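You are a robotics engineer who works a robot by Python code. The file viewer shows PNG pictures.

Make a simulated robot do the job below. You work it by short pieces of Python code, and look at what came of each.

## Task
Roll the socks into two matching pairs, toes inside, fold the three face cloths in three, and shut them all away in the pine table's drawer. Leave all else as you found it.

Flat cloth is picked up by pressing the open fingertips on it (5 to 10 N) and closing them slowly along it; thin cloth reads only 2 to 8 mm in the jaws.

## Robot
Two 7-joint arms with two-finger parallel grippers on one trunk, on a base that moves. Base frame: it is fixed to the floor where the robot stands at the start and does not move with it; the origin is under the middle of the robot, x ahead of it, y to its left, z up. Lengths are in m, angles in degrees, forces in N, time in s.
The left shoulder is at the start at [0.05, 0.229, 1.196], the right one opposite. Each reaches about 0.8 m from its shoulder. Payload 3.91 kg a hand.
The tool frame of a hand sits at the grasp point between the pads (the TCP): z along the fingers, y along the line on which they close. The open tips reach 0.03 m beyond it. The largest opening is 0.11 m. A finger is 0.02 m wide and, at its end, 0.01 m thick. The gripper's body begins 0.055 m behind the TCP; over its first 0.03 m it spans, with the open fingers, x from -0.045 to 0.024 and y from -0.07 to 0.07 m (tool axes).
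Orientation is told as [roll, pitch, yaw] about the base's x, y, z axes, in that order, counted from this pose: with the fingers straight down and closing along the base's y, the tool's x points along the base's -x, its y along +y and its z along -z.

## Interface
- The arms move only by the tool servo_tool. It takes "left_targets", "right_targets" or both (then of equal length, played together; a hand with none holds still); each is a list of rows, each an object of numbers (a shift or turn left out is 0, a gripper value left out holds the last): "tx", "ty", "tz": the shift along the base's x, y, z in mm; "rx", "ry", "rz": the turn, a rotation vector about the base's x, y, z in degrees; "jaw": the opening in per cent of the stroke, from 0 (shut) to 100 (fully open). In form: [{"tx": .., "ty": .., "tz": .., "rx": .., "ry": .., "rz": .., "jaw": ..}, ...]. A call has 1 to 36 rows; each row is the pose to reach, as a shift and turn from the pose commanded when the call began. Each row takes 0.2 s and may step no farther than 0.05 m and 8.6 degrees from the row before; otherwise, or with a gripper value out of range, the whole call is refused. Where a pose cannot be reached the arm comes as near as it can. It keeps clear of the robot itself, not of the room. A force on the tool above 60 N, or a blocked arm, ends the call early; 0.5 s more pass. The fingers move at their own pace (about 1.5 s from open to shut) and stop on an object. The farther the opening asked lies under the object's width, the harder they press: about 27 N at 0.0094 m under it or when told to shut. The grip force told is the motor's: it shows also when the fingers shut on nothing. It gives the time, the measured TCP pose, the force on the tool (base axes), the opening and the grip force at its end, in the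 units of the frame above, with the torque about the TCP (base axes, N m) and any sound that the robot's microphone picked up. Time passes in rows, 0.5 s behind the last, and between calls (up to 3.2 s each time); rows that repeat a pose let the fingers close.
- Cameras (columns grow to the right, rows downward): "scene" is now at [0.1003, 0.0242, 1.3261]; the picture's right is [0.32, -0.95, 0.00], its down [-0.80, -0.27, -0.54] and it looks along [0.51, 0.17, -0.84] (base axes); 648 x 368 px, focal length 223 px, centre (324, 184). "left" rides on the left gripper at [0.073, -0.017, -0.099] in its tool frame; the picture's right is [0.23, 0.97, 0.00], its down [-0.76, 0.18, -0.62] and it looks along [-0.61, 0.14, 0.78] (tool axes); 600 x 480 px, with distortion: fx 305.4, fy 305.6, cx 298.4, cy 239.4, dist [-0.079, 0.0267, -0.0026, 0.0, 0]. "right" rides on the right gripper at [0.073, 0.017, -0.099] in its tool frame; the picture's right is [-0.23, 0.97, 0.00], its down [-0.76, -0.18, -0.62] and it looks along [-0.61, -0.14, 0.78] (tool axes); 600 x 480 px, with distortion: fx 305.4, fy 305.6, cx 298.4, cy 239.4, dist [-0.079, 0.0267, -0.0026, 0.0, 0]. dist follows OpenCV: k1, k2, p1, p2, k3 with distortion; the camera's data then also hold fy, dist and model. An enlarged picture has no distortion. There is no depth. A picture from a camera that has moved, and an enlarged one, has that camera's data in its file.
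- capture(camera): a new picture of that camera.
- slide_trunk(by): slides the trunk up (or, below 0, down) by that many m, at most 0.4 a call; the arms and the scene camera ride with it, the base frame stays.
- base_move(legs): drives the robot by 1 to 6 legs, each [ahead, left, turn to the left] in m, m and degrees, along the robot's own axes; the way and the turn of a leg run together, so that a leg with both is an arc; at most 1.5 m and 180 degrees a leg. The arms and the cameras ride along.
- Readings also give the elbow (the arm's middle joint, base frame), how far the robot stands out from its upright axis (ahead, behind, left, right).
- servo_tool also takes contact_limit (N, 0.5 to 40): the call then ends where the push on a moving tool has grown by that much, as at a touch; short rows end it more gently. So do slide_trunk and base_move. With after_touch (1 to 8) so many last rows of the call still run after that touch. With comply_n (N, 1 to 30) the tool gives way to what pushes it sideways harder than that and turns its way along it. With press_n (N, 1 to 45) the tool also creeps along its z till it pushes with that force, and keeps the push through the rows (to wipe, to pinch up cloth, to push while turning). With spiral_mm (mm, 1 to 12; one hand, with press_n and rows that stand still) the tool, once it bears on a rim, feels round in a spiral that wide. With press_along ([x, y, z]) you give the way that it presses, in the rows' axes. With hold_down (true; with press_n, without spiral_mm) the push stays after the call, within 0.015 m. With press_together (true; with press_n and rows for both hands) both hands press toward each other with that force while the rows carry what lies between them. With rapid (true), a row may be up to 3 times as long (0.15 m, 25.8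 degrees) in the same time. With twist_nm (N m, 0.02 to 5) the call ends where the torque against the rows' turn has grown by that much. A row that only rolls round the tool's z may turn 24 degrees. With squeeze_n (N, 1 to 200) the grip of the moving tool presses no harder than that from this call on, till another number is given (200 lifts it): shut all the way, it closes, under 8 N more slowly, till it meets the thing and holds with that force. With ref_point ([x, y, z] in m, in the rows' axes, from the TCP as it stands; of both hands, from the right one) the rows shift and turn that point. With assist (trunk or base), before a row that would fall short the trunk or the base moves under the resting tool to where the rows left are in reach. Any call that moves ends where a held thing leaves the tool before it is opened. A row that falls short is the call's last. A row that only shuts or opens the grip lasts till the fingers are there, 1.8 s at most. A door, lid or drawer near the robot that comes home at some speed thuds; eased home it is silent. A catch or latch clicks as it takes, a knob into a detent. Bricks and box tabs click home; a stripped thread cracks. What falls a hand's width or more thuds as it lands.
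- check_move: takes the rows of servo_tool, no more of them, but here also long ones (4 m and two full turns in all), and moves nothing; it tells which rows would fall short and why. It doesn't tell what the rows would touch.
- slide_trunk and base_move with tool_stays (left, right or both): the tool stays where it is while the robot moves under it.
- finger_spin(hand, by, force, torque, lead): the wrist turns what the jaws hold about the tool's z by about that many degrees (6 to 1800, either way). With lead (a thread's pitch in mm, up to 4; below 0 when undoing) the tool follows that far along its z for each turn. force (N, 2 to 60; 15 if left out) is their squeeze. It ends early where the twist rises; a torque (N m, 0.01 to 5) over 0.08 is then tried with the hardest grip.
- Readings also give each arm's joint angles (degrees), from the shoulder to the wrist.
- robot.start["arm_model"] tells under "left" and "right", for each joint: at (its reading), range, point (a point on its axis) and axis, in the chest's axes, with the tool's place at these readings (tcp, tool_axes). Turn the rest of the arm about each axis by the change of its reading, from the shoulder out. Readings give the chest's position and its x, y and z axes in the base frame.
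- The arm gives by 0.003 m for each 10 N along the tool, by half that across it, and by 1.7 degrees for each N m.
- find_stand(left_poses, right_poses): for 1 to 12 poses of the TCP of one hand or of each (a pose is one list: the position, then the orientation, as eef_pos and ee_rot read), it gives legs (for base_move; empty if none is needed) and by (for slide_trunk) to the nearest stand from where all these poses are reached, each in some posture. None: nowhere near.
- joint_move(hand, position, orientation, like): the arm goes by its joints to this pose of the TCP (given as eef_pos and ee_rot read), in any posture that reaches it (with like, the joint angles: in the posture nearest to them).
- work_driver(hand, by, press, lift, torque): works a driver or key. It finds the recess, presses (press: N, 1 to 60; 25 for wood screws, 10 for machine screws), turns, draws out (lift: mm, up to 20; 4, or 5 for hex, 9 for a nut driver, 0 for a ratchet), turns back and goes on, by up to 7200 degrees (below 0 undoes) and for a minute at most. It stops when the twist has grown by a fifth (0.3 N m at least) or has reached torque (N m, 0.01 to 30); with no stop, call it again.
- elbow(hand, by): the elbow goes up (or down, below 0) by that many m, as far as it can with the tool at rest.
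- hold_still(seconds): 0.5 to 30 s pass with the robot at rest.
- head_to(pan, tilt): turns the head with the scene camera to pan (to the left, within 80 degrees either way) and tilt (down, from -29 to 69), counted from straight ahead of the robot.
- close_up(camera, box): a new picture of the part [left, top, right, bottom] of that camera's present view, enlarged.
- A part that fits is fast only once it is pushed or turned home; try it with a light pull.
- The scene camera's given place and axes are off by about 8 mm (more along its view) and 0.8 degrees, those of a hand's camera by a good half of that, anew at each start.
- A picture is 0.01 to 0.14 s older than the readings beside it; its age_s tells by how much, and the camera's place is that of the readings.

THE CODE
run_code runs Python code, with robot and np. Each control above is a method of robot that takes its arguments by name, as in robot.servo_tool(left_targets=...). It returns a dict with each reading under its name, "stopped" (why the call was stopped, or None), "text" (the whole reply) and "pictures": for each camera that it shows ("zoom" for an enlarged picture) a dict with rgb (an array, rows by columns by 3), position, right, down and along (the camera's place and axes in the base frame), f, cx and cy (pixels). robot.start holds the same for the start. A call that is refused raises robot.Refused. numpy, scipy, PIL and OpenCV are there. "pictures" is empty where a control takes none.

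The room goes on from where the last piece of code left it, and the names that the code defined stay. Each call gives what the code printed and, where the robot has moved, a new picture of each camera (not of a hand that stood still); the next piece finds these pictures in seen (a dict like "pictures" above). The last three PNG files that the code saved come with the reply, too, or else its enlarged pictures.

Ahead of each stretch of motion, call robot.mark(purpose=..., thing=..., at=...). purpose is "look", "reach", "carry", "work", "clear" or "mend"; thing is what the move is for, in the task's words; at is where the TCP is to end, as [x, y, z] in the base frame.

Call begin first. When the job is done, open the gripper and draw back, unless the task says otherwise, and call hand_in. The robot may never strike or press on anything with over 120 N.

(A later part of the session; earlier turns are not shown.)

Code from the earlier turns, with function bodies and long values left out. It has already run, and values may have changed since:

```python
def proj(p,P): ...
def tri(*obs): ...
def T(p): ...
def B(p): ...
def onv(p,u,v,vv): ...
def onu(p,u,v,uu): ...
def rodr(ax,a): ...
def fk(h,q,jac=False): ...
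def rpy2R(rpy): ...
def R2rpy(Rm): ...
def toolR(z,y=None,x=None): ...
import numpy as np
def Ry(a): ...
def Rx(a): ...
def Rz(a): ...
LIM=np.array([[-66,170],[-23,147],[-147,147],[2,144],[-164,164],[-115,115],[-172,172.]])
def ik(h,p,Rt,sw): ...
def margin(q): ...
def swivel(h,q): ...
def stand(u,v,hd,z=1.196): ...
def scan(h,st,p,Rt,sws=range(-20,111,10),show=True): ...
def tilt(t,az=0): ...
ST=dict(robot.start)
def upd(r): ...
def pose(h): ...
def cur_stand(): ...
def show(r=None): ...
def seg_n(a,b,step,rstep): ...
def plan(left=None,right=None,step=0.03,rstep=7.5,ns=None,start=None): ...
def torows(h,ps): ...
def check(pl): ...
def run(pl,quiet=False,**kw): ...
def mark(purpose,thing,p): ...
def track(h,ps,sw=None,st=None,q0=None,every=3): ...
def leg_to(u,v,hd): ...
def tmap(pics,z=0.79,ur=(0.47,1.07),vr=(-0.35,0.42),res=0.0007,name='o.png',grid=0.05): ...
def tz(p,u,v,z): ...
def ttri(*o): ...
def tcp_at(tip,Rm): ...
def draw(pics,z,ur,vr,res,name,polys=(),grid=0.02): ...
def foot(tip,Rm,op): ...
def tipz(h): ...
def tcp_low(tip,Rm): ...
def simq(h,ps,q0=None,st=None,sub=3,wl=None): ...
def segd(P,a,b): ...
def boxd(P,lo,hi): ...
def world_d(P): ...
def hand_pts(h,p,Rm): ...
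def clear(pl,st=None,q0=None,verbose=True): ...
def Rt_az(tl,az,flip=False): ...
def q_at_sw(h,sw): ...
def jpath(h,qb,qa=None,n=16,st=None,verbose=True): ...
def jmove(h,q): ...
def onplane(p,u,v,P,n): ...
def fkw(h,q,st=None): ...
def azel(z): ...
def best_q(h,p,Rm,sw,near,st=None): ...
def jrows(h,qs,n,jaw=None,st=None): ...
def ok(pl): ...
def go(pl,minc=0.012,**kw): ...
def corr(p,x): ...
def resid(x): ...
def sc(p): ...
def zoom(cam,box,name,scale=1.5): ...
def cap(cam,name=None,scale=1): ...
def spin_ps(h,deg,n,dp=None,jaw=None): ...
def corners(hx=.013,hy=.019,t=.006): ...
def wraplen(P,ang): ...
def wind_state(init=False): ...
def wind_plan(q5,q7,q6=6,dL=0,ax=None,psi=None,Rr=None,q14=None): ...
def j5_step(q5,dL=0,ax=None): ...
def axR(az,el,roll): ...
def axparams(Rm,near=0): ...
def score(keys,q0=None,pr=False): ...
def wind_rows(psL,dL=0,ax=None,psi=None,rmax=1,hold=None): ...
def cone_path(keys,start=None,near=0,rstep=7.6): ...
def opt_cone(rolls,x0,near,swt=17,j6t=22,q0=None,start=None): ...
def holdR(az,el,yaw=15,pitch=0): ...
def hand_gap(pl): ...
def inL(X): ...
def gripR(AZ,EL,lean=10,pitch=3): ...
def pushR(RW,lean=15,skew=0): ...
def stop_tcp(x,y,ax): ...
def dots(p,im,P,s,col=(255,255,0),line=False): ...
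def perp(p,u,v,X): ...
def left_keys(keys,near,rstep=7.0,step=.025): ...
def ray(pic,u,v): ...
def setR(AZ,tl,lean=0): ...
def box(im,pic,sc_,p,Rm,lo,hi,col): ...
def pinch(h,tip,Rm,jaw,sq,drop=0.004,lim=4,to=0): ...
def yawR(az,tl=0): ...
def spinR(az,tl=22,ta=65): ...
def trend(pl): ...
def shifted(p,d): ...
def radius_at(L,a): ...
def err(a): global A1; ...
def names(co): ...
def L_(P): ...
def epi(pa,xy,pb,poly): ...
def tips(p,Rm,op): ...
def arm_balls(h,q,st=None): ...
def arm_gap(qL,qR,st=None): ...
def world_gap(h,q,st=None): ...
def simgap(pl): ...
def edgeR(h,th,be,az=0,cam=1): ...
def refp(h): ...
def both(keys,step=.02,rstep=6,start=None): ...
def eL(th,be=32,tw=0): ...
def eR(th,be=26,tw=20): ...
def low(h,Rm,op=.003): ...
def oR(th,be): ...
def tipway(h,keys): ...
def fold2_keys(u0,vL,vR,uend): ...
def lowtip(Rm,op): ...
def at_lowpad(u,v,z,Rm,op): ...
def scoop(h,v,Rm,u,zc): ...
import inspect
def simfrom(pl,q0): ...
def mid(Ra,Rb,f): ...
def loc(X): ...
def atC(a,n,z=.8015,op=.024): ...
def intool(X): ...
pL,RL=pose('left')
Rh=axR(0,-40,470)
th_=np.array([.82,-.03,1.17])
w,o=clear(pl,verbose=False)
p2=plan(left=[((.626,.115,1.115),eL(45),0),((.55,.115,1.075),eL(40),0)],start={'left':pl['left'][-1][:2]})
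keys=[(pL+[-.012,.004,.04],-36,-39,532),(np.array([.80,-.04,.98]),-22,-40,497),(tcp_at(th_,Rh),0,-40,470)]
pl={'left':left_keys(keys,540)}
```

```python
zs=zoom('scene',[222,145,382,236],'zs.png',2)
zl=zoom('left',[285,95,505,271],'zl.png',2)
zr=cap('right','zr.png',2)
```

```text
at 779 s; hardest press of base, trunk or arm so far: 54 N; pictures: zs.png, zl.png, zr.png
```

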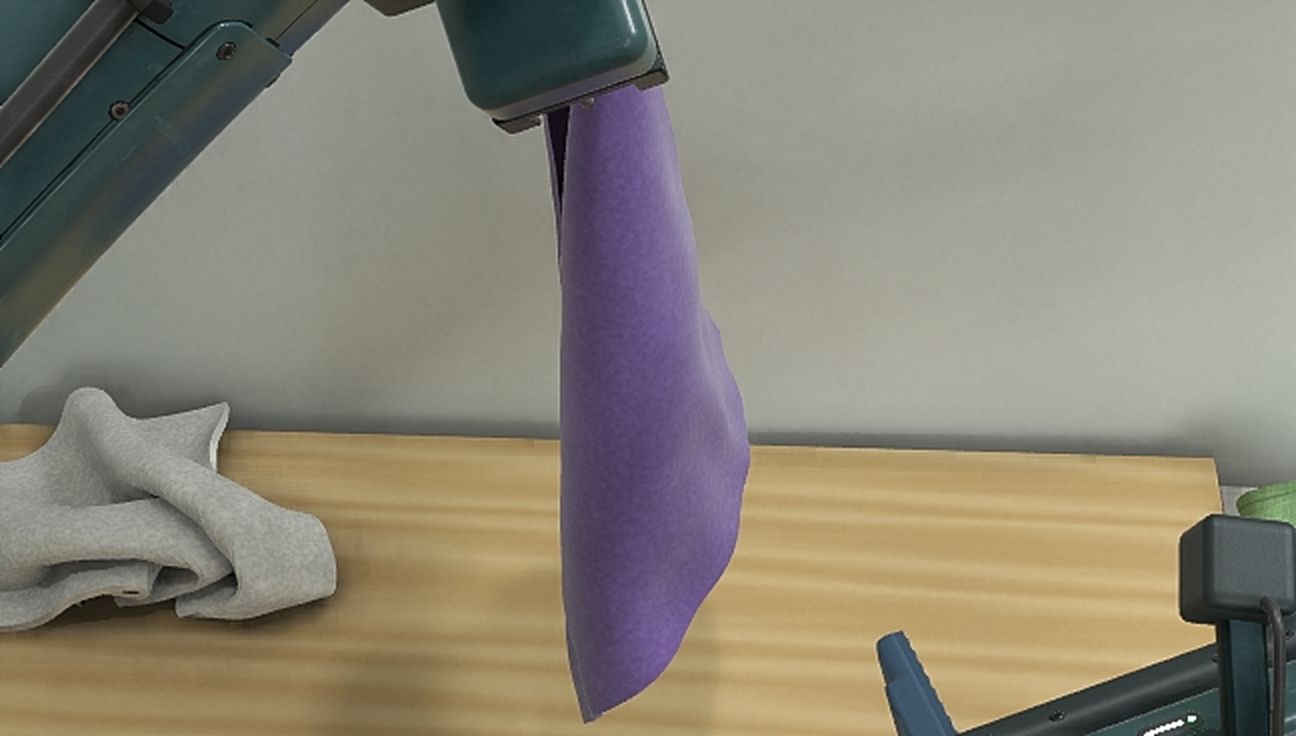

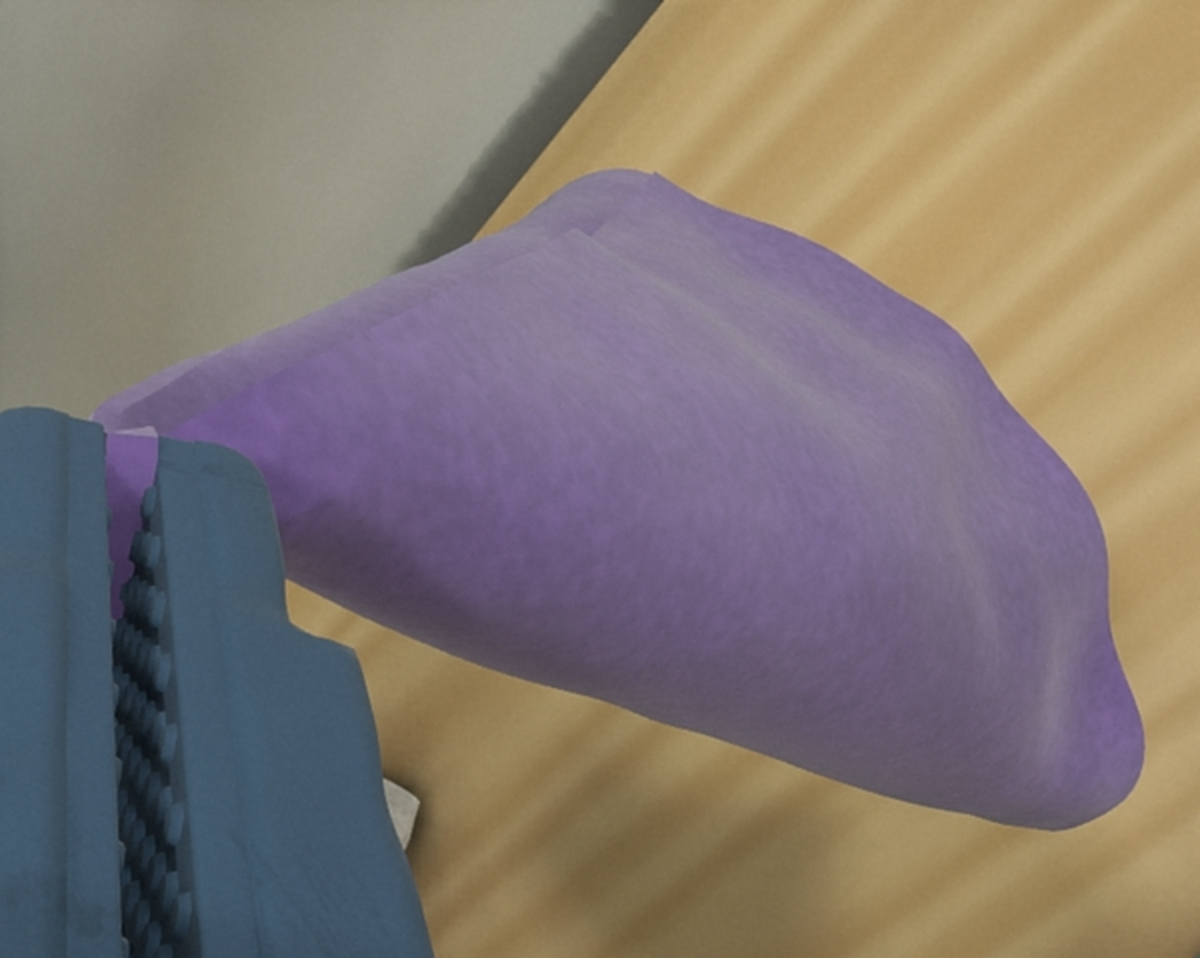

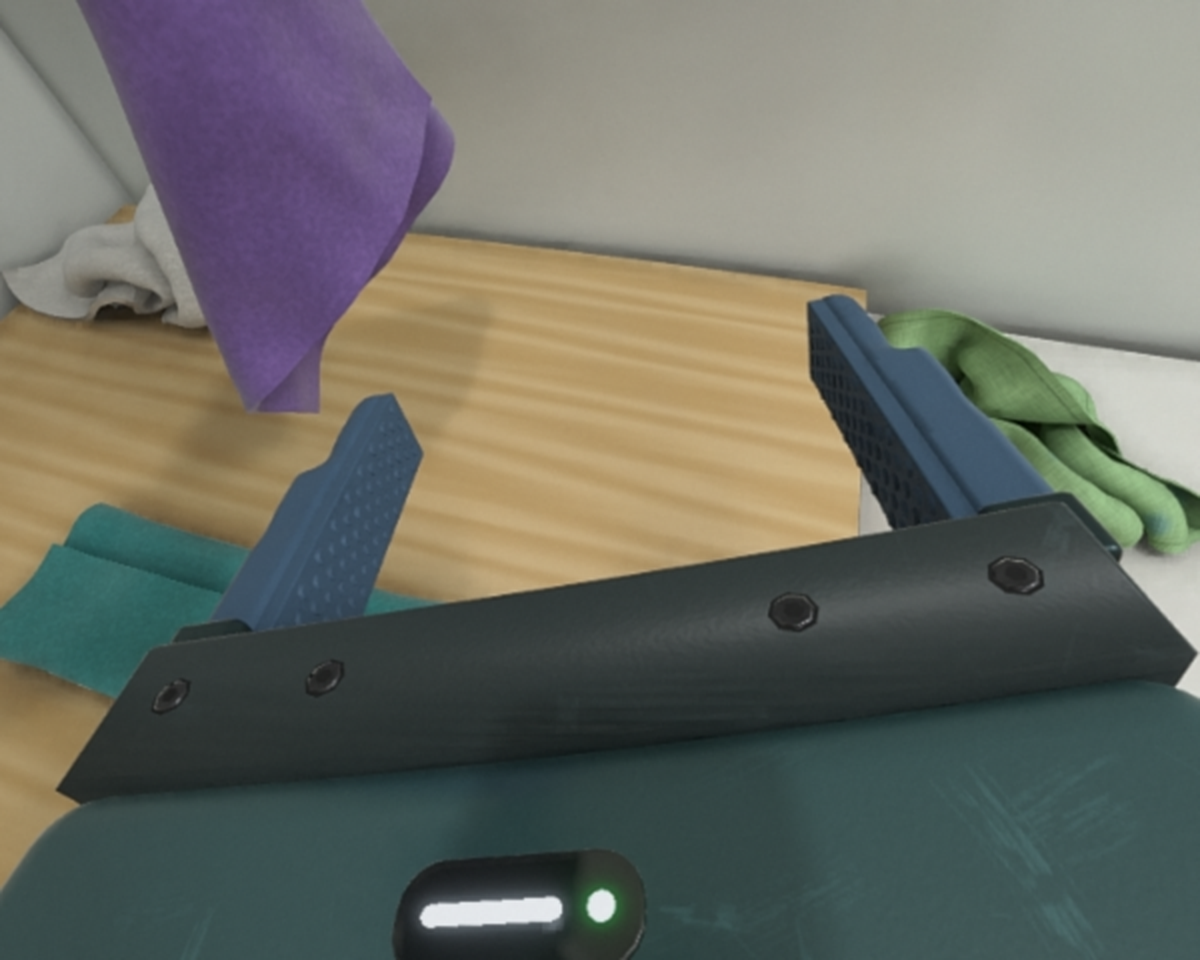

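```python
zr=zoom('right',[20,0,290,216],'zr.png',2)
zl2=zoom('left',[370,105,470,185],'zl2.png',2)
zs2=zoom('scene',[275,145,329,176],'zs2.png',2)
```

```text
at 781 s; hardest press of base, trunk or arm so far: 54 N; pictures: zr.png, zl2.png, zs2.png
```

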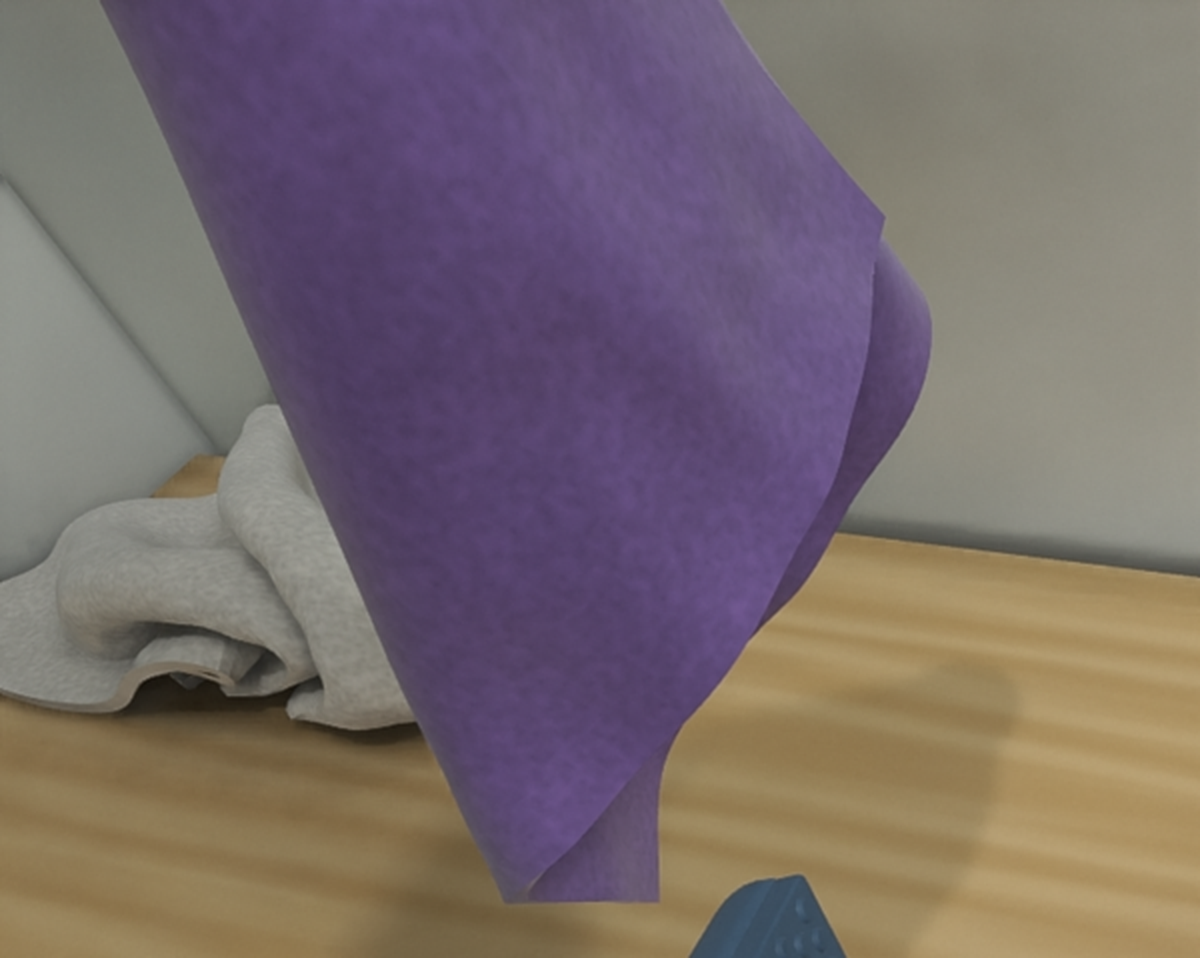

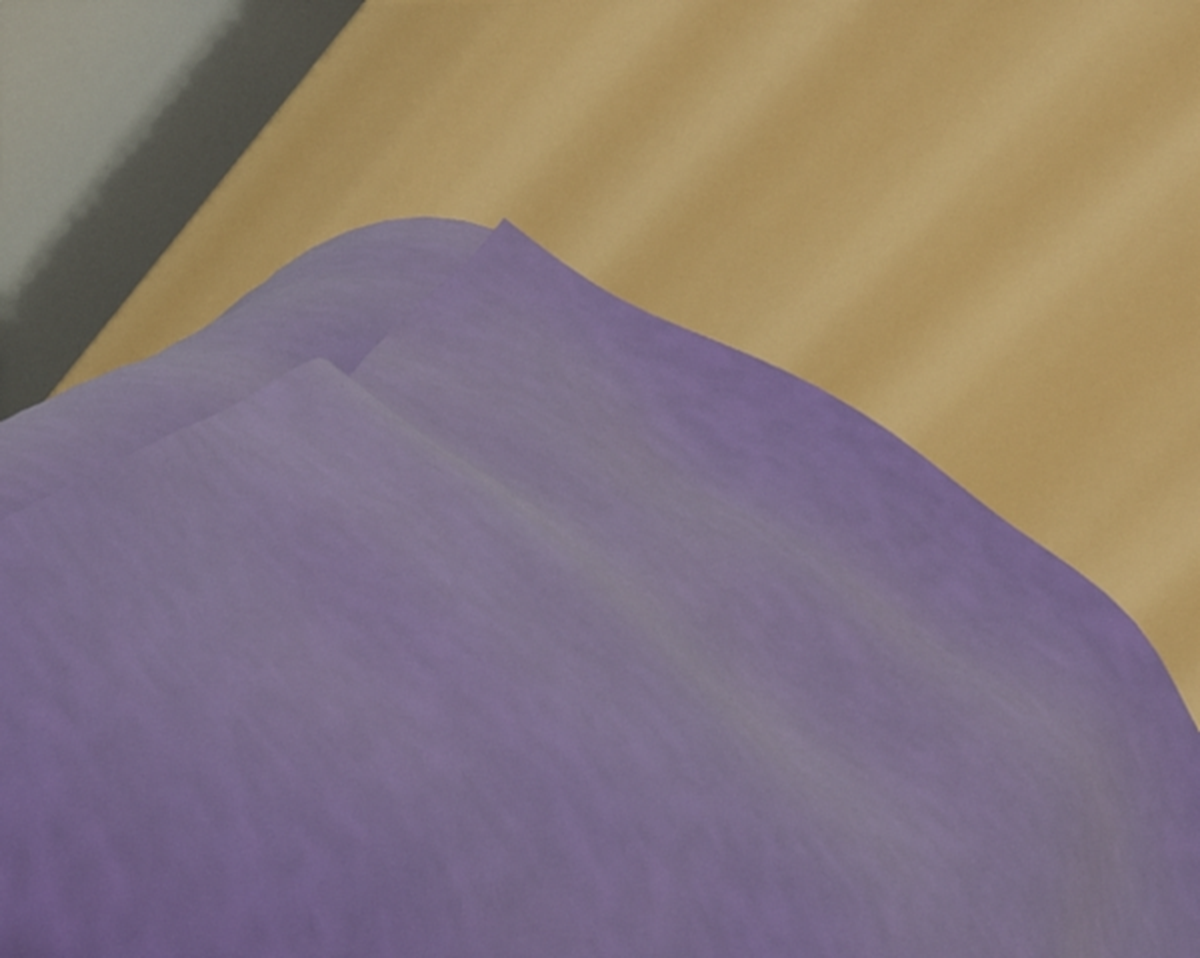

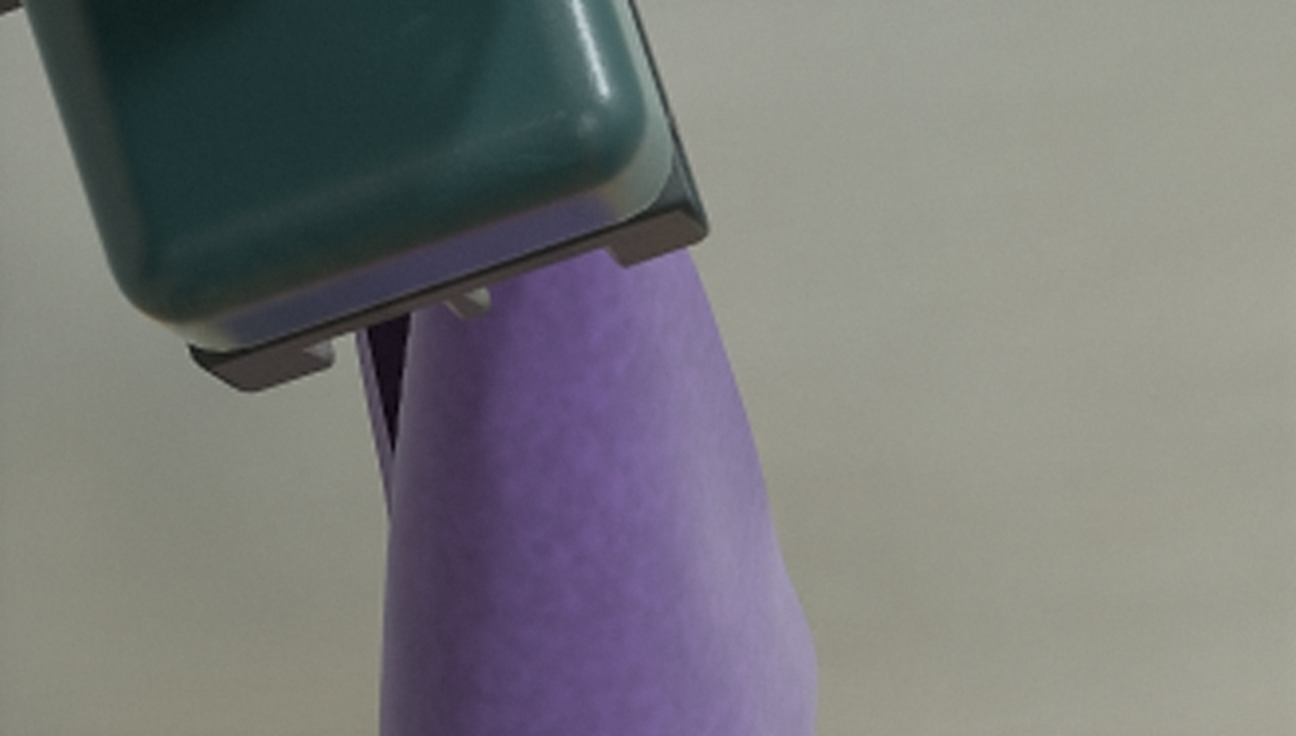

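```python
pL,RL=pose('left'); tipL=pL+.03*RL[:,2]; print('tip',tipL)
P3,e=ttri((zr,885/2,216/2),(zl,656/2,172/2)); print('P3',P3,e,np.linalg.norm(P3-tipL))
print('scene px',proj(zs,B(P3))*2)
print('bottom fold',ttri((zr,510/2,903/2),(zs,587/2,722/2)))
for xy in [(660,902)]:
    print('P2',epi(zr,np.array(xy)/2,zs,np.array([(587,722),(620,650),(640,500)])/2))
edge_r=np.array([(885,216),(873,280),(865,360),(835,480),(790,570),(745,645),(680,725),(600,820),(530,890)])/2
for xy in [(700,197),(820,248),(950,325),(1030,430),(1100,520),(1110,640),(1143,745)]:
    print(xy,epi(zl,np.array(xy)/2,zr,edge_r))
edge2=np.array([(885,216),(830,155),(780,95),(722,0)])/2
for xy in [(590,235),(575,230)]: print('up edge',epi(zl,np.array(xy)/2,zr,edge2))
print('inner fold',epi(zl,(600/2,172/2),zr,np.array([(885,240),(932,320),(915,410),(850,500)])/2))
```

```text
tip [ 0.8216 -0.03    1.1691]
P3 [ 0.8889 -0.0719  0.9758] 0.0024 0.20894097201298623
scene px [[759.7378 317.7882]]
bottom fold (array([ 0.7564, -0.0103,  0.8875]), np.float64(0.0088))
P2 (array([ 0.7921, -0.0126,  0.8585]), np.float64(0.0))
(700, 197) (array([ 0.8784, -0.0755,  0.9801]), np.float64(0.0003))
(820, 248) (array([ 0.8554, -0.082 ,  0.9792]), np.float64(0.0))
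(950, 325) (array([ 0.8316, -0.0858,  0.9712]), np.float64(0.0001))
(1030, 430) (array([ 0.8116, -0.0814,  0.9588]), np.float64(0.0001))
(1100, 520) (array([ 0.7931, -0.0779,  0.9532]), np.float64(0.0001))
(1110, 640) (array([ 0.7775, -0.0638,  0.9402]), np.float64(0.0001))
(1143, 745) (array([ 0.7604, -0.0543,  0.9333]), np.float64(0.0002))
up edge (array([ 0.885 , -0.0599,  0.9914]), np.float64(0.0))
up edge (array([ 0.8904, -0.0583,  0.9865]), np.float64(0.0))
inner fold (array([ 0.9149, -0.0624,  0.9406]), np.float64(0.0027))
at 781 s; hardest press of base, trunk or arm so far: 54 N; pictures: none, as the robot has not moved
```

```python
pL,RL=pose('left'); pR,RR=pose('right')
qL=np.array(ST['left_joint angles'])
st=cur_stand()
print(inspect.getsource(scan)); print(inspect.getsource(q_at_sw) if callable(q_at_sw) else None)
Rh2=axR(-8,-45,365); th2=np.array([.81,-.02,1.18])
scan('left',st,pL,RL,sws=range(-20,51,10))
scan('left',st,tcp_at(th2,Rh2),Rh2,sws=range(-20,51,10))
scan('right',st,np.array([.74,-.09,.99]),axR(75,-10,180),sws=range(20,121,20))
```

```text
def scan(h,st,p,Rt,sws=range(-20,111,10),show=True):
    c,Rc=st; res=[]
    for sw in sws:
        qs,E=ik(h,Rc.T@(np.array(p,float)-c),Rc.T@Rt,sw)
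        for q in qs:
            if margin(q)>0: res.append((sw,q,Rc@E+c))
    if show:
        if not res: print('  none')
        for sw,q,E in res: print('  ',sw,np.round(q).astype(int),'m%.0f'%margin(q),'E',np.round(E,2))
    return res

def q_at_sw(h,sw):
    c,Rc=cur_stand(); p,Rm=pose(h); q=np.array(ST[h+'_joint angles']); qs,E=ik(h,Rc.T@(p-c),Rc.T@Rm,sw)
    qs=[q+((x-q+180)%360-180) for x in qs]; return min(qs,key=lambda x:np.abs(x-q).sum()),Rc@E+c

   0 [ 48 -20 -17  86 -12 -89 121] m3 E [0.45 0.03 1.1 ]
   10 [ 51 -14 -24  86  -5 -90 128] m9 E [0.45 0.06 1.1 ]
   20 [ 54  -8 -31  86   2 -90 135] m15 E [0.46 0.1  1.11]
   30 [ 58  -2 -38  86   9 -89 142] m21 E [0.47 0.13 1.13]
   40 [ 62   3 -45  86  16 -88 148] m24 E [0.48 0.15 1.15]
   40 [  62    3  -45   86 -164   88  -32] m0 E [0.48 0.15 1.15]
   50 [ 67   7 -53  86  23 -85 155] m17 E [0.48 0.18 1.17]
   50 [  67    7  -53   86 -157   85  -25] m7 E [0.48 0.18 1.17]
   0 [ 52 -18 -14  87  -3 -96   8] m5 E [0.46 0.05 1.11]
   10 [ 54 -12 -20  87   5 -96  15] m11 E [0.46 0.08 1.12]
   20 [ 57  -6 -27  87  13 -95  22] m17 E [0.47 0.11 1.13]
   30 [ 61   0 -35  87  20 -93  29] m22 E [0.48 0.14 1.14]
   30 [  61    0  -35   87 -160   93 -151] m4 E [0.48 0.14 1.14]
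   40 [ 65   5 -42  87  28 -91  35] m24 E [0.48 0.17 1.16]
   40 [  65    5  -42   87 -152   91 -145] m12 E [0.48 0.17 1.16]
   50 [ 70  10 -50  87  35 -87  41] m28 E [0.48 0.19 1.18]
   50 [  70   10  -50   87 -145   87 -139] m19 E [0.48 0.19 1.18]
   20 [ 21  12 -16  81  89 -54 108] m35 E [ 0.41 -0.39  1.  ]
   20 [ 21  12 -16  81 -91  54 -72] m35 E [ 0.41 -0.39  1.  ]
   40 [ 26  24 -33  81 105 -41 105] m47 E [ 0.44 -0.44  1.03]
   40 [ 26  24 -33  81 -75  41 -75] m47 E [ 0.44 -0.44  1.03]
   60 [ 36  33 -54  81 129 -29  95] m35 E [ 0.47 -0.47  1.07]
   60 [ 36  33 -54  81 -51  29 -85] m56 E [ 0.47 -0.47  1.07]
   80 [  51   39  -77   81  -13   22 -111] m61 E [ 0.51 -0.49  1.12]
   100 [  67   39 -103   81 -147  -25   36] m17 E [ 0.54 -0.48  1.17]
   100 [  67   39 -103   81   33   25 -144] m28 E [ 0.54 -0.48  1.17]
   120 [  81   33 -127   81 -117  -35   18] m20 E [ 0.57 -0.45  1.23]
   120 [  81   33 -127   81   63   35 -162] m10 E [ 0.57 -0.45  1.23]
at 781 s; hardest press of base, trunk or arm so far: 54 N; pictures: none, as the robot has not moved
```

```python
Rh2=axR(-24,-44,362); th2=np.array([.82,-.025,1.18])
print(axparams(RL,470))
plL=left_keys([(tcp_at(th2,Rh2),-24,-44,362)],470,rstep=6)
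w,o=clear({'left':plL}); print(round(swivel('left',o['left'][-1][0])))
scan('left',st,tcp_at(th2,Rh2),Rh2,sws=range(-10,31,10))
Ra=axR(50,-8,180)
p2=plan(right=[((.67,-.13,1.0),Ra,60),((.72,-.06,.995),Ra,60),((.72,-.10,1.05),axR(50,-30,170),0),((.70,-.11,1.10),eR(45),0),((.55,-.10,1.07),eR(40),0)])
w,o=clear(p2)
for x in o['right'][::3]: print(np.round(x[0]).astype(int),np.round(x[1],2),round(swivel('right',x[0])),round(x[3],4))
print(axparams(eR(45),120),axparams(eL(45),450))
```

```text
(np.float64(-0.5284388986492063), np.float64(-39.75222624950538), np.float64(470.47409939269))
  left clear (0.06, 'upper', 'wall', 20) margin 26 err 0.000 end q [ 81  20 -67  83  59 -67  28] E [0.48 0.24 1.24]
69
   -10 [ 54 -21  -3  83   4 -95 -15] m2 E [0.46 0.04 1.12]
   0 [ 54 -15 -10  83  12 -94  -9] m8 E [0.47 0.07 1.12]
   10 [ 56  -8 -17  83  19 -92  -2] m15 E [0.47 0.1  1.12]
   20 [ 58  -2 -25  83  27 -90   4] m21 E [0.47 0.13 1.13]
   30 [ 62   4 -32  83  34 -86  10] m27 E [0.48 0.16 1.14]
   30 [  62    4  -32   83 -146   86 -170] m2 E [0.48 0.16 1.14]
  right clear (0.157, 'body', 'table', 7) margin 2 err 0.001 end q [ 121   12 -136  141   25  -61  -93] E [ 0.55 -0.35  1.42]
[  72   45 -116  118  -24  -66  -77] [ 0.53 -0.51  1.2 ] 100 0.0002
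[  69   48 -116  114  -47  -46  -61] [ 0.52 -0.53  1.19] 103 0.0002
[  69   39 -112  103  -53  -39  -52] [ 0.54 -0.48  1.18] 100 0.0005
[  82   37 -117  106  -26  -33  -62] [ 0.56 -0.47  1.23] 106 0.0003
[ 105   34 -132  112    3  -29  -71] [ 0.56 -0.46  1.33] 121 0.0001
[ 119   24 -143  116   11  -31  -82] [ 0.55 -0.42  1.4 ] 135 0.0001
[ 127   19 -145  120   24  -36 -104] [ 0.54 -0.39  1.44] 141 0.0001
[ 125   17 -141  131   24  -48 -100] [ 0.54 -0.38  1.44] 139 0.0004
[ 121   12 -136  141   25  -61  -93] [ 0.55 -0.35  1.42] 135 0.0004
(np.float64(34.59628271552699), np.float64(-39.460296494684), np.float64(226.3287414553356)) (np.float64(-41.466990625954274), np.float64(-36.845590881580605), np.float64(477.91997821289544))
at 781 s; hardest press of base, trunk or arm so far: 54 N; pictures: none, as the robot has not moved
```

```python
r=upd(robot.elbow(hand='left',by=-.052)); show(r)
plL=left_keys([(tcp_at(th2,Rh2),-24,-44,362)],470,rstep=6.5)
r=go({'left':plL})
```

```text
left p [ 0.799  -0.0296  1.1878] z [ 0.77 -0.   -0.64] x [ 0.22 -0.94  0.27] open 0.003 grip 16.1 F [-0.6 -1.6 -0.6] q [ 52 -11 -27  86  -2 -90 132] E [0.459 0.08  1.108] sw 15
right p [ 0.7014 -0.1909  0.9977] z [ 0.91  0.25 -0.34] x [0.27 0.25 0.93] open 0.0998 grip 0.0 F [-2.2  1.5 -1.7] q [  72   44 -115  118  -18  -72  -79] E [ 0.534 -0.507  1.196] sw 99
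t 782.1 chest [ 0.191  -0.1302  1.2781] hd [0.2177, -0.0772, 25.6] out [0.65, 0.3, 0.3, 0.5]
  > hardest press of base, trunk or arm so far: 54 N
  > stops so far: 1
  left clear (0.098, 'upper', 'wall', 19) margin 13 err 0.001 end q [ 69  12 -46  83  45 -79  19] E [0.48 0.2  1.18]
20 rows; every row is in reach
left p [ 0.8003 -0.0166  1.201 ] z [ 0.66 -0.3  -0.7 ] x [-0.65  0.26 -0.72] open 0.0029 grip 15.6 F [-0.3 -1.6 -1.1] q [ 68  12 -46  83  45 -79  18] E [0.477 0.202 1.177] sw 46
right p [ 0.7014 -0.191   0.9977] z [ 0.91  0.25 -0.34] x [0.27 0.25 0.93] open 0.0998 grip 0.0 F [-2.   1.5 -1.7] q [  72   44 -115  118  -18  -72  -80] E [ 0.534 -0.507  1.196] sw 99
t 786.8 chest [ 0.1911 -0.1304  1.2776] hd [0.2177, -0.0772, 25.6] out [0.65, 0.3, 0.35, 0.5]
  > left joints allow a turn about the tool's z of: [210.0, -180.0]
  > hardest press of base, trunk or arm so far: 54 N
  > stops so far: 1
at 787 s; hardest press of base, trunk or arm so far: 54 N; pictures: scene, left
```

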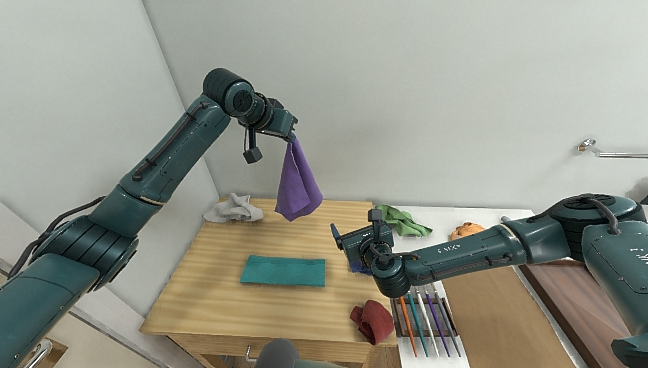

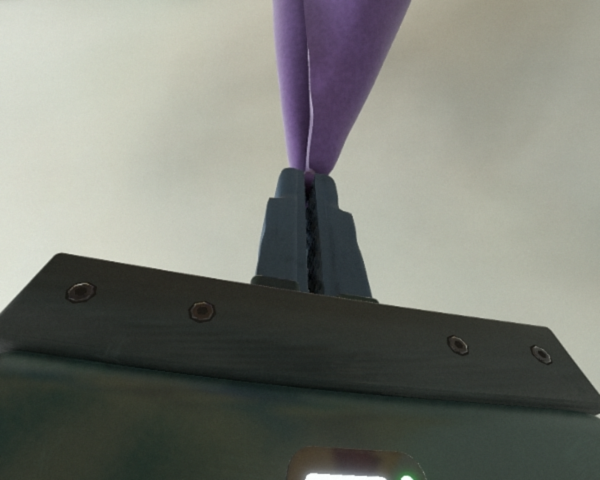

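```python
r=upd(robot.hold_still(seconds=1.0)) if False else None
zs=zoom('scene',[215,128,385,225],'zs.png',2)
zr=zoom('right',[20,0,290,216],'zr.png',2)
zl=zoom('left',[215,0,455,192],'zl.png',1.5)
```

```text
at 790 s; hardest press of base, trunk or arm so far: 54 N; pictures: zs.png, zr.png, zl.png
```

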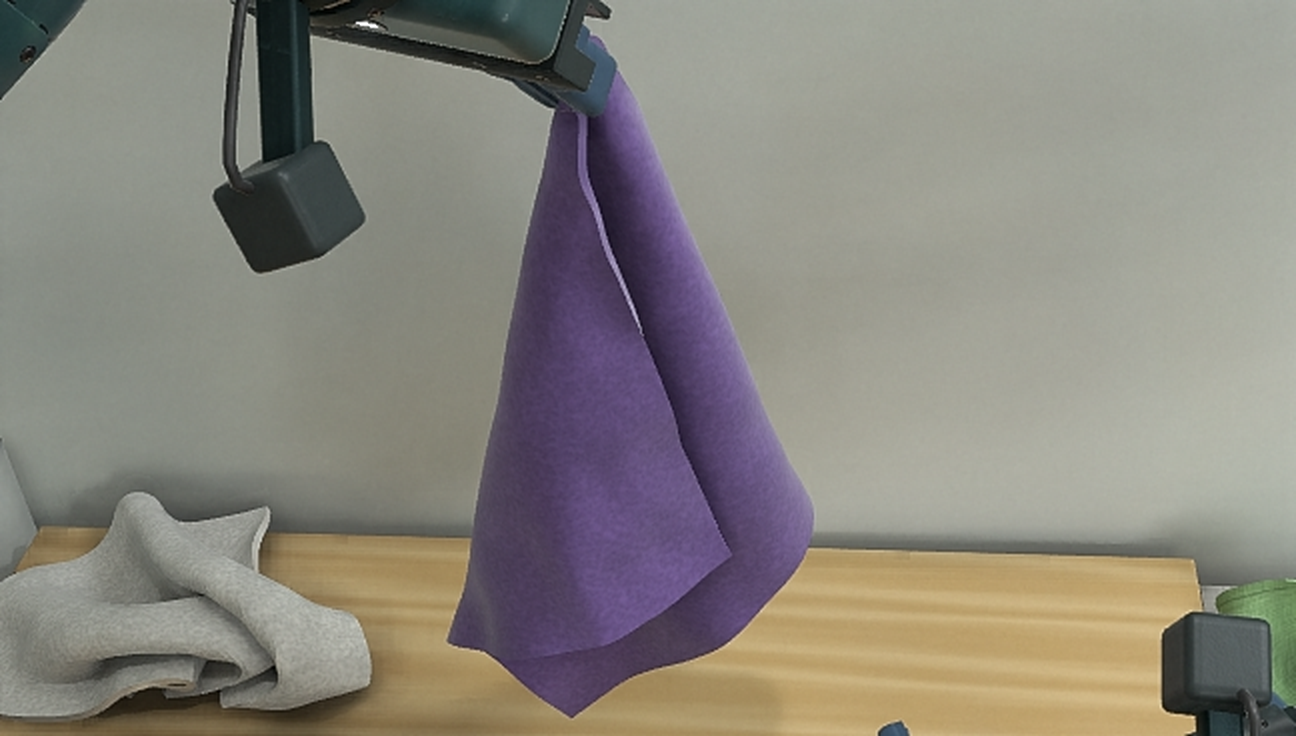

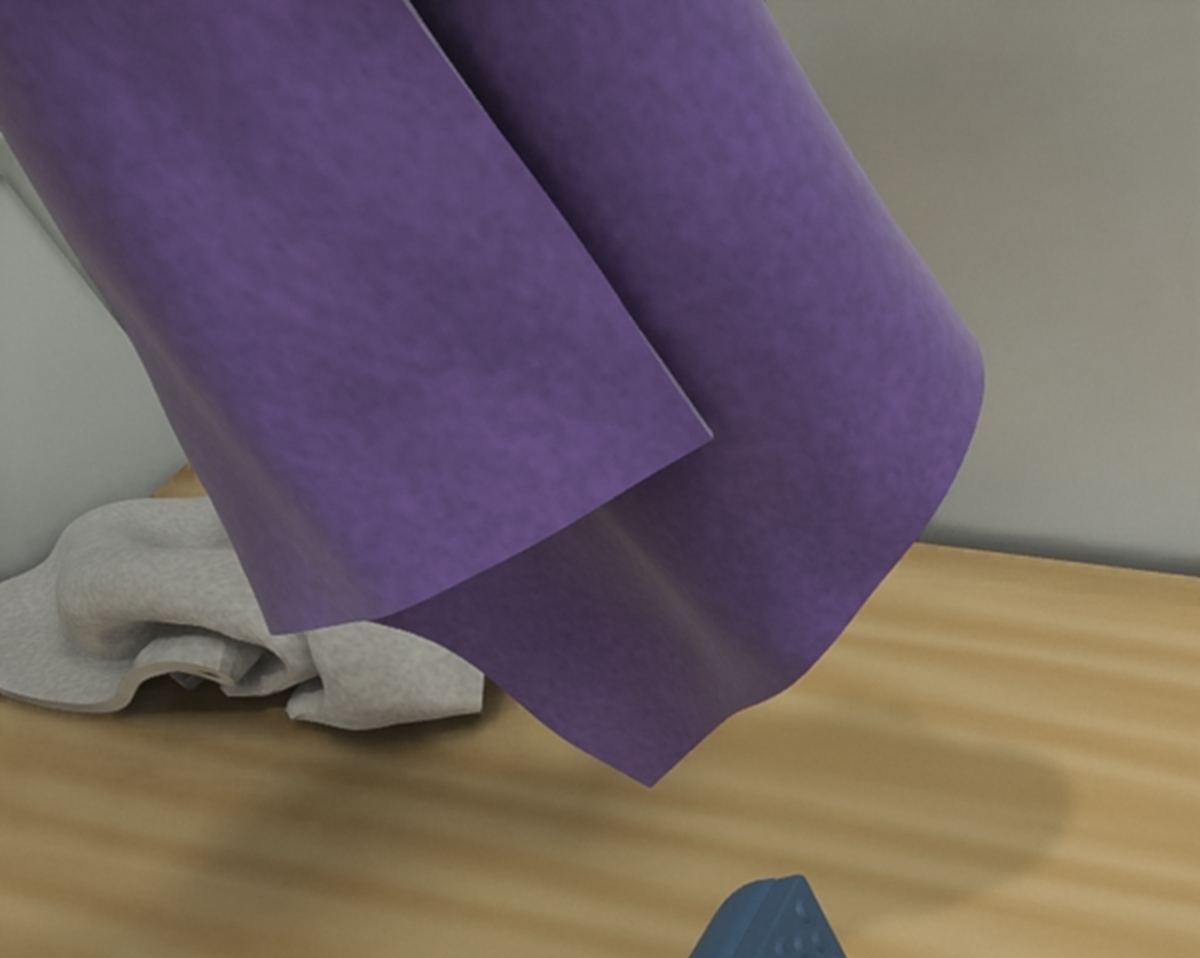

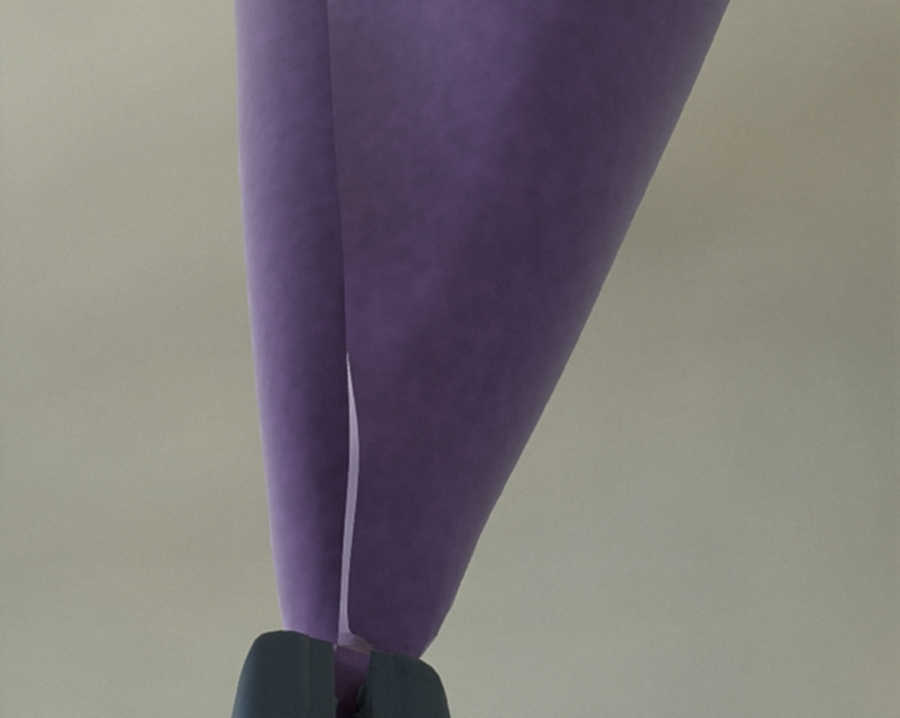

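```python
pL,RL=pose('left'); tipL=pL+.03*RL[:,2]; print('tip',tipL, 'cams',T(zs['position']).round(3),T(zr['position']).round(3),T(zl['position']).round(3))
P3,e=ttri((zr,713/2,436/2),(zs,732/2,555/2)); print('P3',P3,e,np.linalg.norm(P3-tipL))
P2,e=ttri((zr,651/2,787/2),(zs,573/2,716/2)); print('P2',P2,e,np.linalg.norm(P2-tipL))
X,e=ttri((zr,272/2,633/2),(zs,448/2,641/2)); print('leftfold',X,e,np.linalg.norm(X-tipL))
es=np.array([(583,115),(583,165),(610,250),(642,335),(675,410),(682,445),(732,555)])/2
for xy in [(345,620),(348,355),(342,200),(330,0)]:
    print('edge',xy,epi(zl,np.array(xy)/1.5,zs,es))
for xy in [(410,0),(530,170),(620,300)]:
    print('edge r',xy,epi(zr,np.array(xy)/2,zs,es))
bs=np.array([(732,555),(670,600),(615,640),(560,652),(500,657)])/2
for xy in [(600,510),(490,570),(380,617)]: print('bottom',epi(zr,np.array(xy)/2,zs,bs))
is_=np.array([(813,510),(800,565),(760,610),(715,650),(640,675),(573,716)])/2
for xy in [(983,375),(950,490),(860,610),(790,688),(735,712)]: print('inner',epi(zr,np.array(xy)/2,zs,is_))
for L in (.21,.22,.23):
    o,d=ray(zr,713/2,436/2); o=T(o); d=T(d); d/=np.linalg.norm(d); b=(o-tipL)@d; c=(o-tipL)@(o-tipL)-L*L; 
    if b*b>c: print(L,(o+d*(-b-np.sqrt(b*b-c))).round(3),(o+d*(-b+np.sqrt(b*b-c))).round(3))
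```

```text
tip [ 0.8199 -0.0254  1.1801] cams [ 0.301 -0.122  1.447] [ 0.637 -0.214  1.102] [0.681 0.015 1.218]
P3 [ 0.8181 -0.0624  0.9678] 0.0031 0.21553737165745104
P2 [0.8346 0.0191 0.8449] 0.0024 0.33849604343086015
leftfold [0.805  0.0615 0.9198] 0.0004 0.27486784647223045
edge (345, 620) (array([ 0.8026, -0.0194,  1.1708]), np.float64(0.0001))
edge (348, 355) (array([ 0.7964, -0.0235,  1.1402]), np.float64(0.0001))
edge (342, 200) (array([ 0.7957, -0.0279,  1.1204]), np.float64(0.0))
edge (330, 0) (array([ 0.7949, -0.0346,  1.0935]), np.float64(0.0002))
edge r (410, 0) (array([ 0.8235, -0.0411,  1.0319]), np.float64(0.0001))
edge r (530, 170) (array([ 0.8291, -0.0431,  1.0081]), np.float64(0.0004))
edge r (620, 300) (array([ 0.8269, -0.0504,  0.9889]), np.float64(0.0003))
bottom (array([ 0.7996, -0.0505,  0.9679]), np.float64(0.0001))
bottom (array([ 0.785 , -0.0356,  0.9648]), np.float64(0.0001))
bottom (array([ 0.7701, -0.0237,  0.9652]), np.float64(0.0001))
inner (array([ 0.8613, -0.0947,  0.9565]), np.float64(0.0037))
inner (array([ 0.8491, -0.0903,  0.9426]), np.float64(0.0002))
inner (array([ 0.8267, -0.0754,  0.9289]), np.float64(0.0002))
inner (array([ 0.8179, -0.0573,  0.9127]), np.float64(0.0002))
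inner (array([ 0.8112, -0.0461,  0.9098]), np.float64(0.0001))
0.21 [ 0.717 -0.148  1.045] [ 0.814 -0.068  0.975]
0.22 [ 0.7   -0.162  1.057] [ 0.831 -0.054  0.962]
0.23 [ 0.686 -0.174  1.067] [ 0.845 -0.043  0.952]
at 790 s; hardest press of base, trunk or arm so far: 54 N; pictures: none, as the robot has not moved
```

```python
pL,RL=pose('left'); pR,RR=pose('right')
for (tp,az,el,ro) in (((.79,-.06,1.22),-50,-50,345),((.79,-.06,1.22),-40,-55,325),((.80,-.07,1.22),-35,-55,315)):
    Rx_=axR(az,el,ro); plL=left_keys([(tcp_at(tp,Rx_),az,el,ro)],362,rstep=6.5)
    w,o=clear({'left':plL}); print('   sw',round(swivel('left',o['left'][-1][0])),'B normal',np.round(Rx_[:,1],2),'x',np.round(Rx_[:,0],2))
for az,el in ((60,0),(80,0),(95,5)):
    Ra=axR(az,el,180); p2=plan(right=[(np.array([.765,-.10,1.01])-Ra[:,2]*.09,Ra,60),((.765,-.10,1.01),Ra,60)])
    w,o=clear(p2); print('   sw',round(swivel('right',o['right'][-1][0])))
```

```text
left clear (0.1, 'upper', 'wall', 1) margin 29 err 0.001 end q [ 77   9 -45  73  68 -86 -24] E [0.49 0.19 1.22]
   sw 47 B normal [0.87 0.47 0.17] x [-0.28  0.73 -0.62]
  left clear (0.101, 'upper', 'wall', 0) margin 27 err 0.001 end q [ 81   8 -50  73  65 -88 -31] E [0.5  0.19 1.24]
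   sw 53 B normal [0.89 0.33 0.33] x [-0.15  0.87 -0.47]
  left clear (0.102, 'upper', 'wall', 0) margin 28 err 0.001 end q [ 83   6 -53  71  63 -87 -36] E [0.5  0.18 1.25]
   sw 55 B normal [0.88 0.25 0.41] x [-0.07  0.91 -0.41]
  right clear (0.154, 'fore', 'table', 8) margin 26 err 0.001 end q [  70   38 -111   84  -97  -34   -6] E [ 0.55 -0.48  1.18]
   sw 106
  right clear (0.154, 'fore', 'table', 11) margin 21 err 0.001 end q [  76   31 -122   68 -130  -49   32] E [ 0.57 -0.45  1.2 ]
   sw 118
  right clear (0.131, 'fore', 'white', 10) margin 20 err 0.001 end q [  73   21 -125   45 -138  -74   46] E [ 0.57 -0.39  1.18]
   sw 124
at 790 s; hardest press of base, trunk or arm so far: 54 N; pictures: none, as the robot has not moved
```

```python
for (tp,az,el,ro) in (((.77,-.07,1.20),-70,-44,362),((.75,-.08,1.20),-80,-44,362),((.73,-.08,1.20),-88,-44,362),((.76,-.08,1.21),-68,-48,350)):
    Rx_=axR(az,el,ro); plL=left_keys([(tcp_at(tp,Rx_),az,el,ro)],362,rstep=6.5)
    w,o=clear({'left':plL}); print('   sw',round(swivel('left',o['left'][-1][0])),'B normal',np.round(Rx_[:,1],2),'x',np.round(Rx_[:,0],2))
```

```text
left clear (0.095, 'upper', 'wall', 2) margin 29 err 0.000 end q [ 72  10 -39  70  78 -86 -30] E [0.49 0.19 1.2 ]
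   sw 41 B normal [ 0.93  0.36 -0.03] x [-0.27  0.64 -0.72]
  left clear (0.094, 'upper', 'wall', 2) margin 25 err 0.001 end q [ 72   8 -39  68  83 -90 -39] E [0.49 0.19 1.2 ]
   sw 40 B normal [ 0.98  0.2  -0.03] x [-0.15  0.68 -0.72]
  left clear (0.091, 'upper', 'wall', 3) margin 21 err 0.001 end q [ 73   8 -39  67  88 -94 -45] E [0.49 0.19 1.2 ]
   sw 40 B normal [ 1.    0.06 -0.03] x [-0.06  0.69 -0.72]
  left clear (0.097, 'upper', 'wall', 2) margin 27 err 0.001 end q [ 75   9 -42  73  77 -88 -36] E [0.49 0.19 1.21]
   sw 44 B normal [0.96 0.25 0.12] x [-0.11  0.74 -0.66]
at 790 s; hardest press of base, trunk or arm so far: 54 N; pictures: none, as the robot has not moved
```

```python
Rh3=axR(-84,-44,362); th3=np.array([.755,-.065,1.205])
Ra=axR(72,0,180)
pl=plan(left=[(tcp_at(th3,Rh3),Rh3,0)],right=[((.675,-.215,.985),Ra,55)],rstep=4.5)
simgap(pl); hand_gap(pl)
mark('reach','purple face cloth',(.71,-.09,1.0))
r=go(pl)
```

```text
left clear (0.093, 'upper', 'wall', 4) margin 22 err 0.000 end q [ 75   8 -38  62  86 -93 -46] E [0.49 0.19 1.21]
  right clear (0.13, 'fore', 'white', 13) margin 20 err 0.000 end q [  74   54 -127   93 -123  -49   10] E [ 0.5  -0.55  1.21]
  arm gap 0.192 at 0
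hand gap 0.185 0
  left clear (0.093, 'upper', 'wall', 4) margin 22 err 0.000 end q [ 75   8 -38  62  86 -93 -46] E [0.49 0.19 1.21]
  right clear (0.13, 'fore', 'white', 13) margin 20 err 0.000 end q [  74   54 -127   93 -123  -49   10] E [ 0.5  -0.55  1.21]
14 rows; every row is in reach
left p [ 0.7528 -0.0436  1.2261] z [ 0.08 -0.71 -0.7 ] x [-0.11  0.69 -0.72] open 0.0029 grip 15.4 F [-0.5 -0.6 -1.7] q [ 75   8 -38  62  86 -93 -45] E [0.492 0.187 1.212] sw 39
right p [ 0.674  -0.2151  0.985 ] z [ 0.31  0.95 -0.  ] x [0. 0. 1.] open 0.0598 grip 0.1 F [-1.8  2.1 -1.8] q [  73   55 -125   93 -125  -49   11] E [ 0.499 -0.557  1.211] sw 122
t 793.5 chest [ 0.1911 -0.1304  1.2783] hd [0.2177, -0.0772, 25.6] out [0.63, 0.3, 0.33, 0.54]
  > left joints allow a turn about the tool's z of: [120.0, -220.0]
  > right joints allow a turn about the tool's z of: [160.0, -200.0]
  > hardest press of base, trunk or arm so far: 54 N
  > stops so far: 1
at 794 s; hardest press of base, trunk or arm so far: 54 N; pictures: scene, right, left
```

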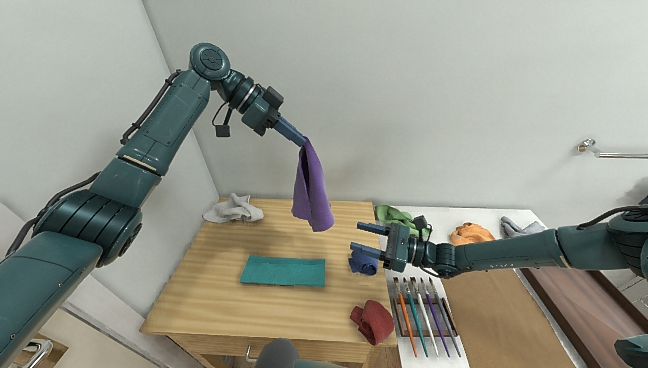

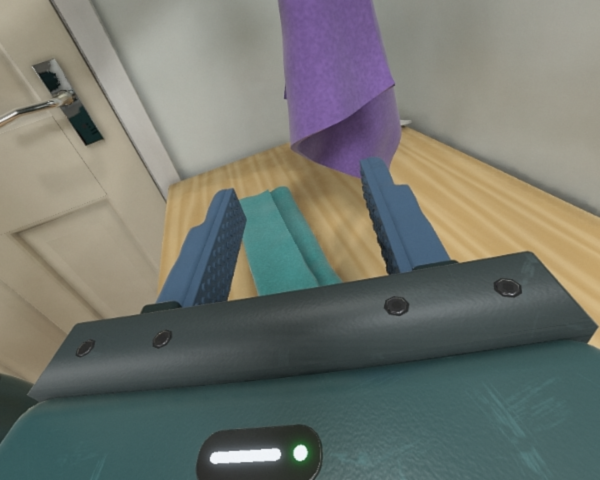

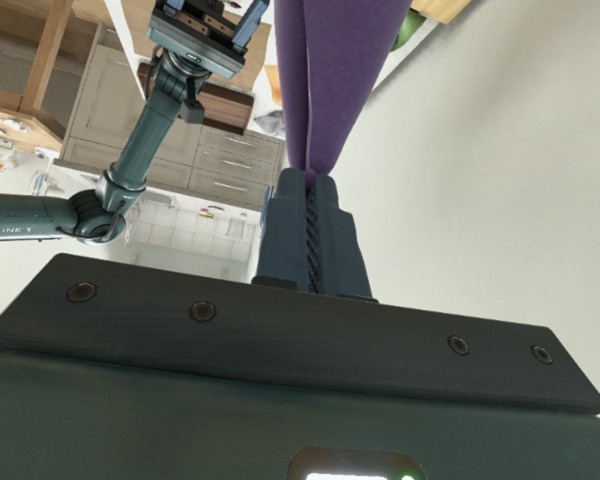

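```python
zs=zoom('scene',[225,135,405,237],'zs.png',2)
zr=zoom('right',[215,0,465,200],'zr.png',2)
```

```text
at 795 s; hardest press of base, trunk or arm so far: 54 N; pictures: zs.png, zr.png
```

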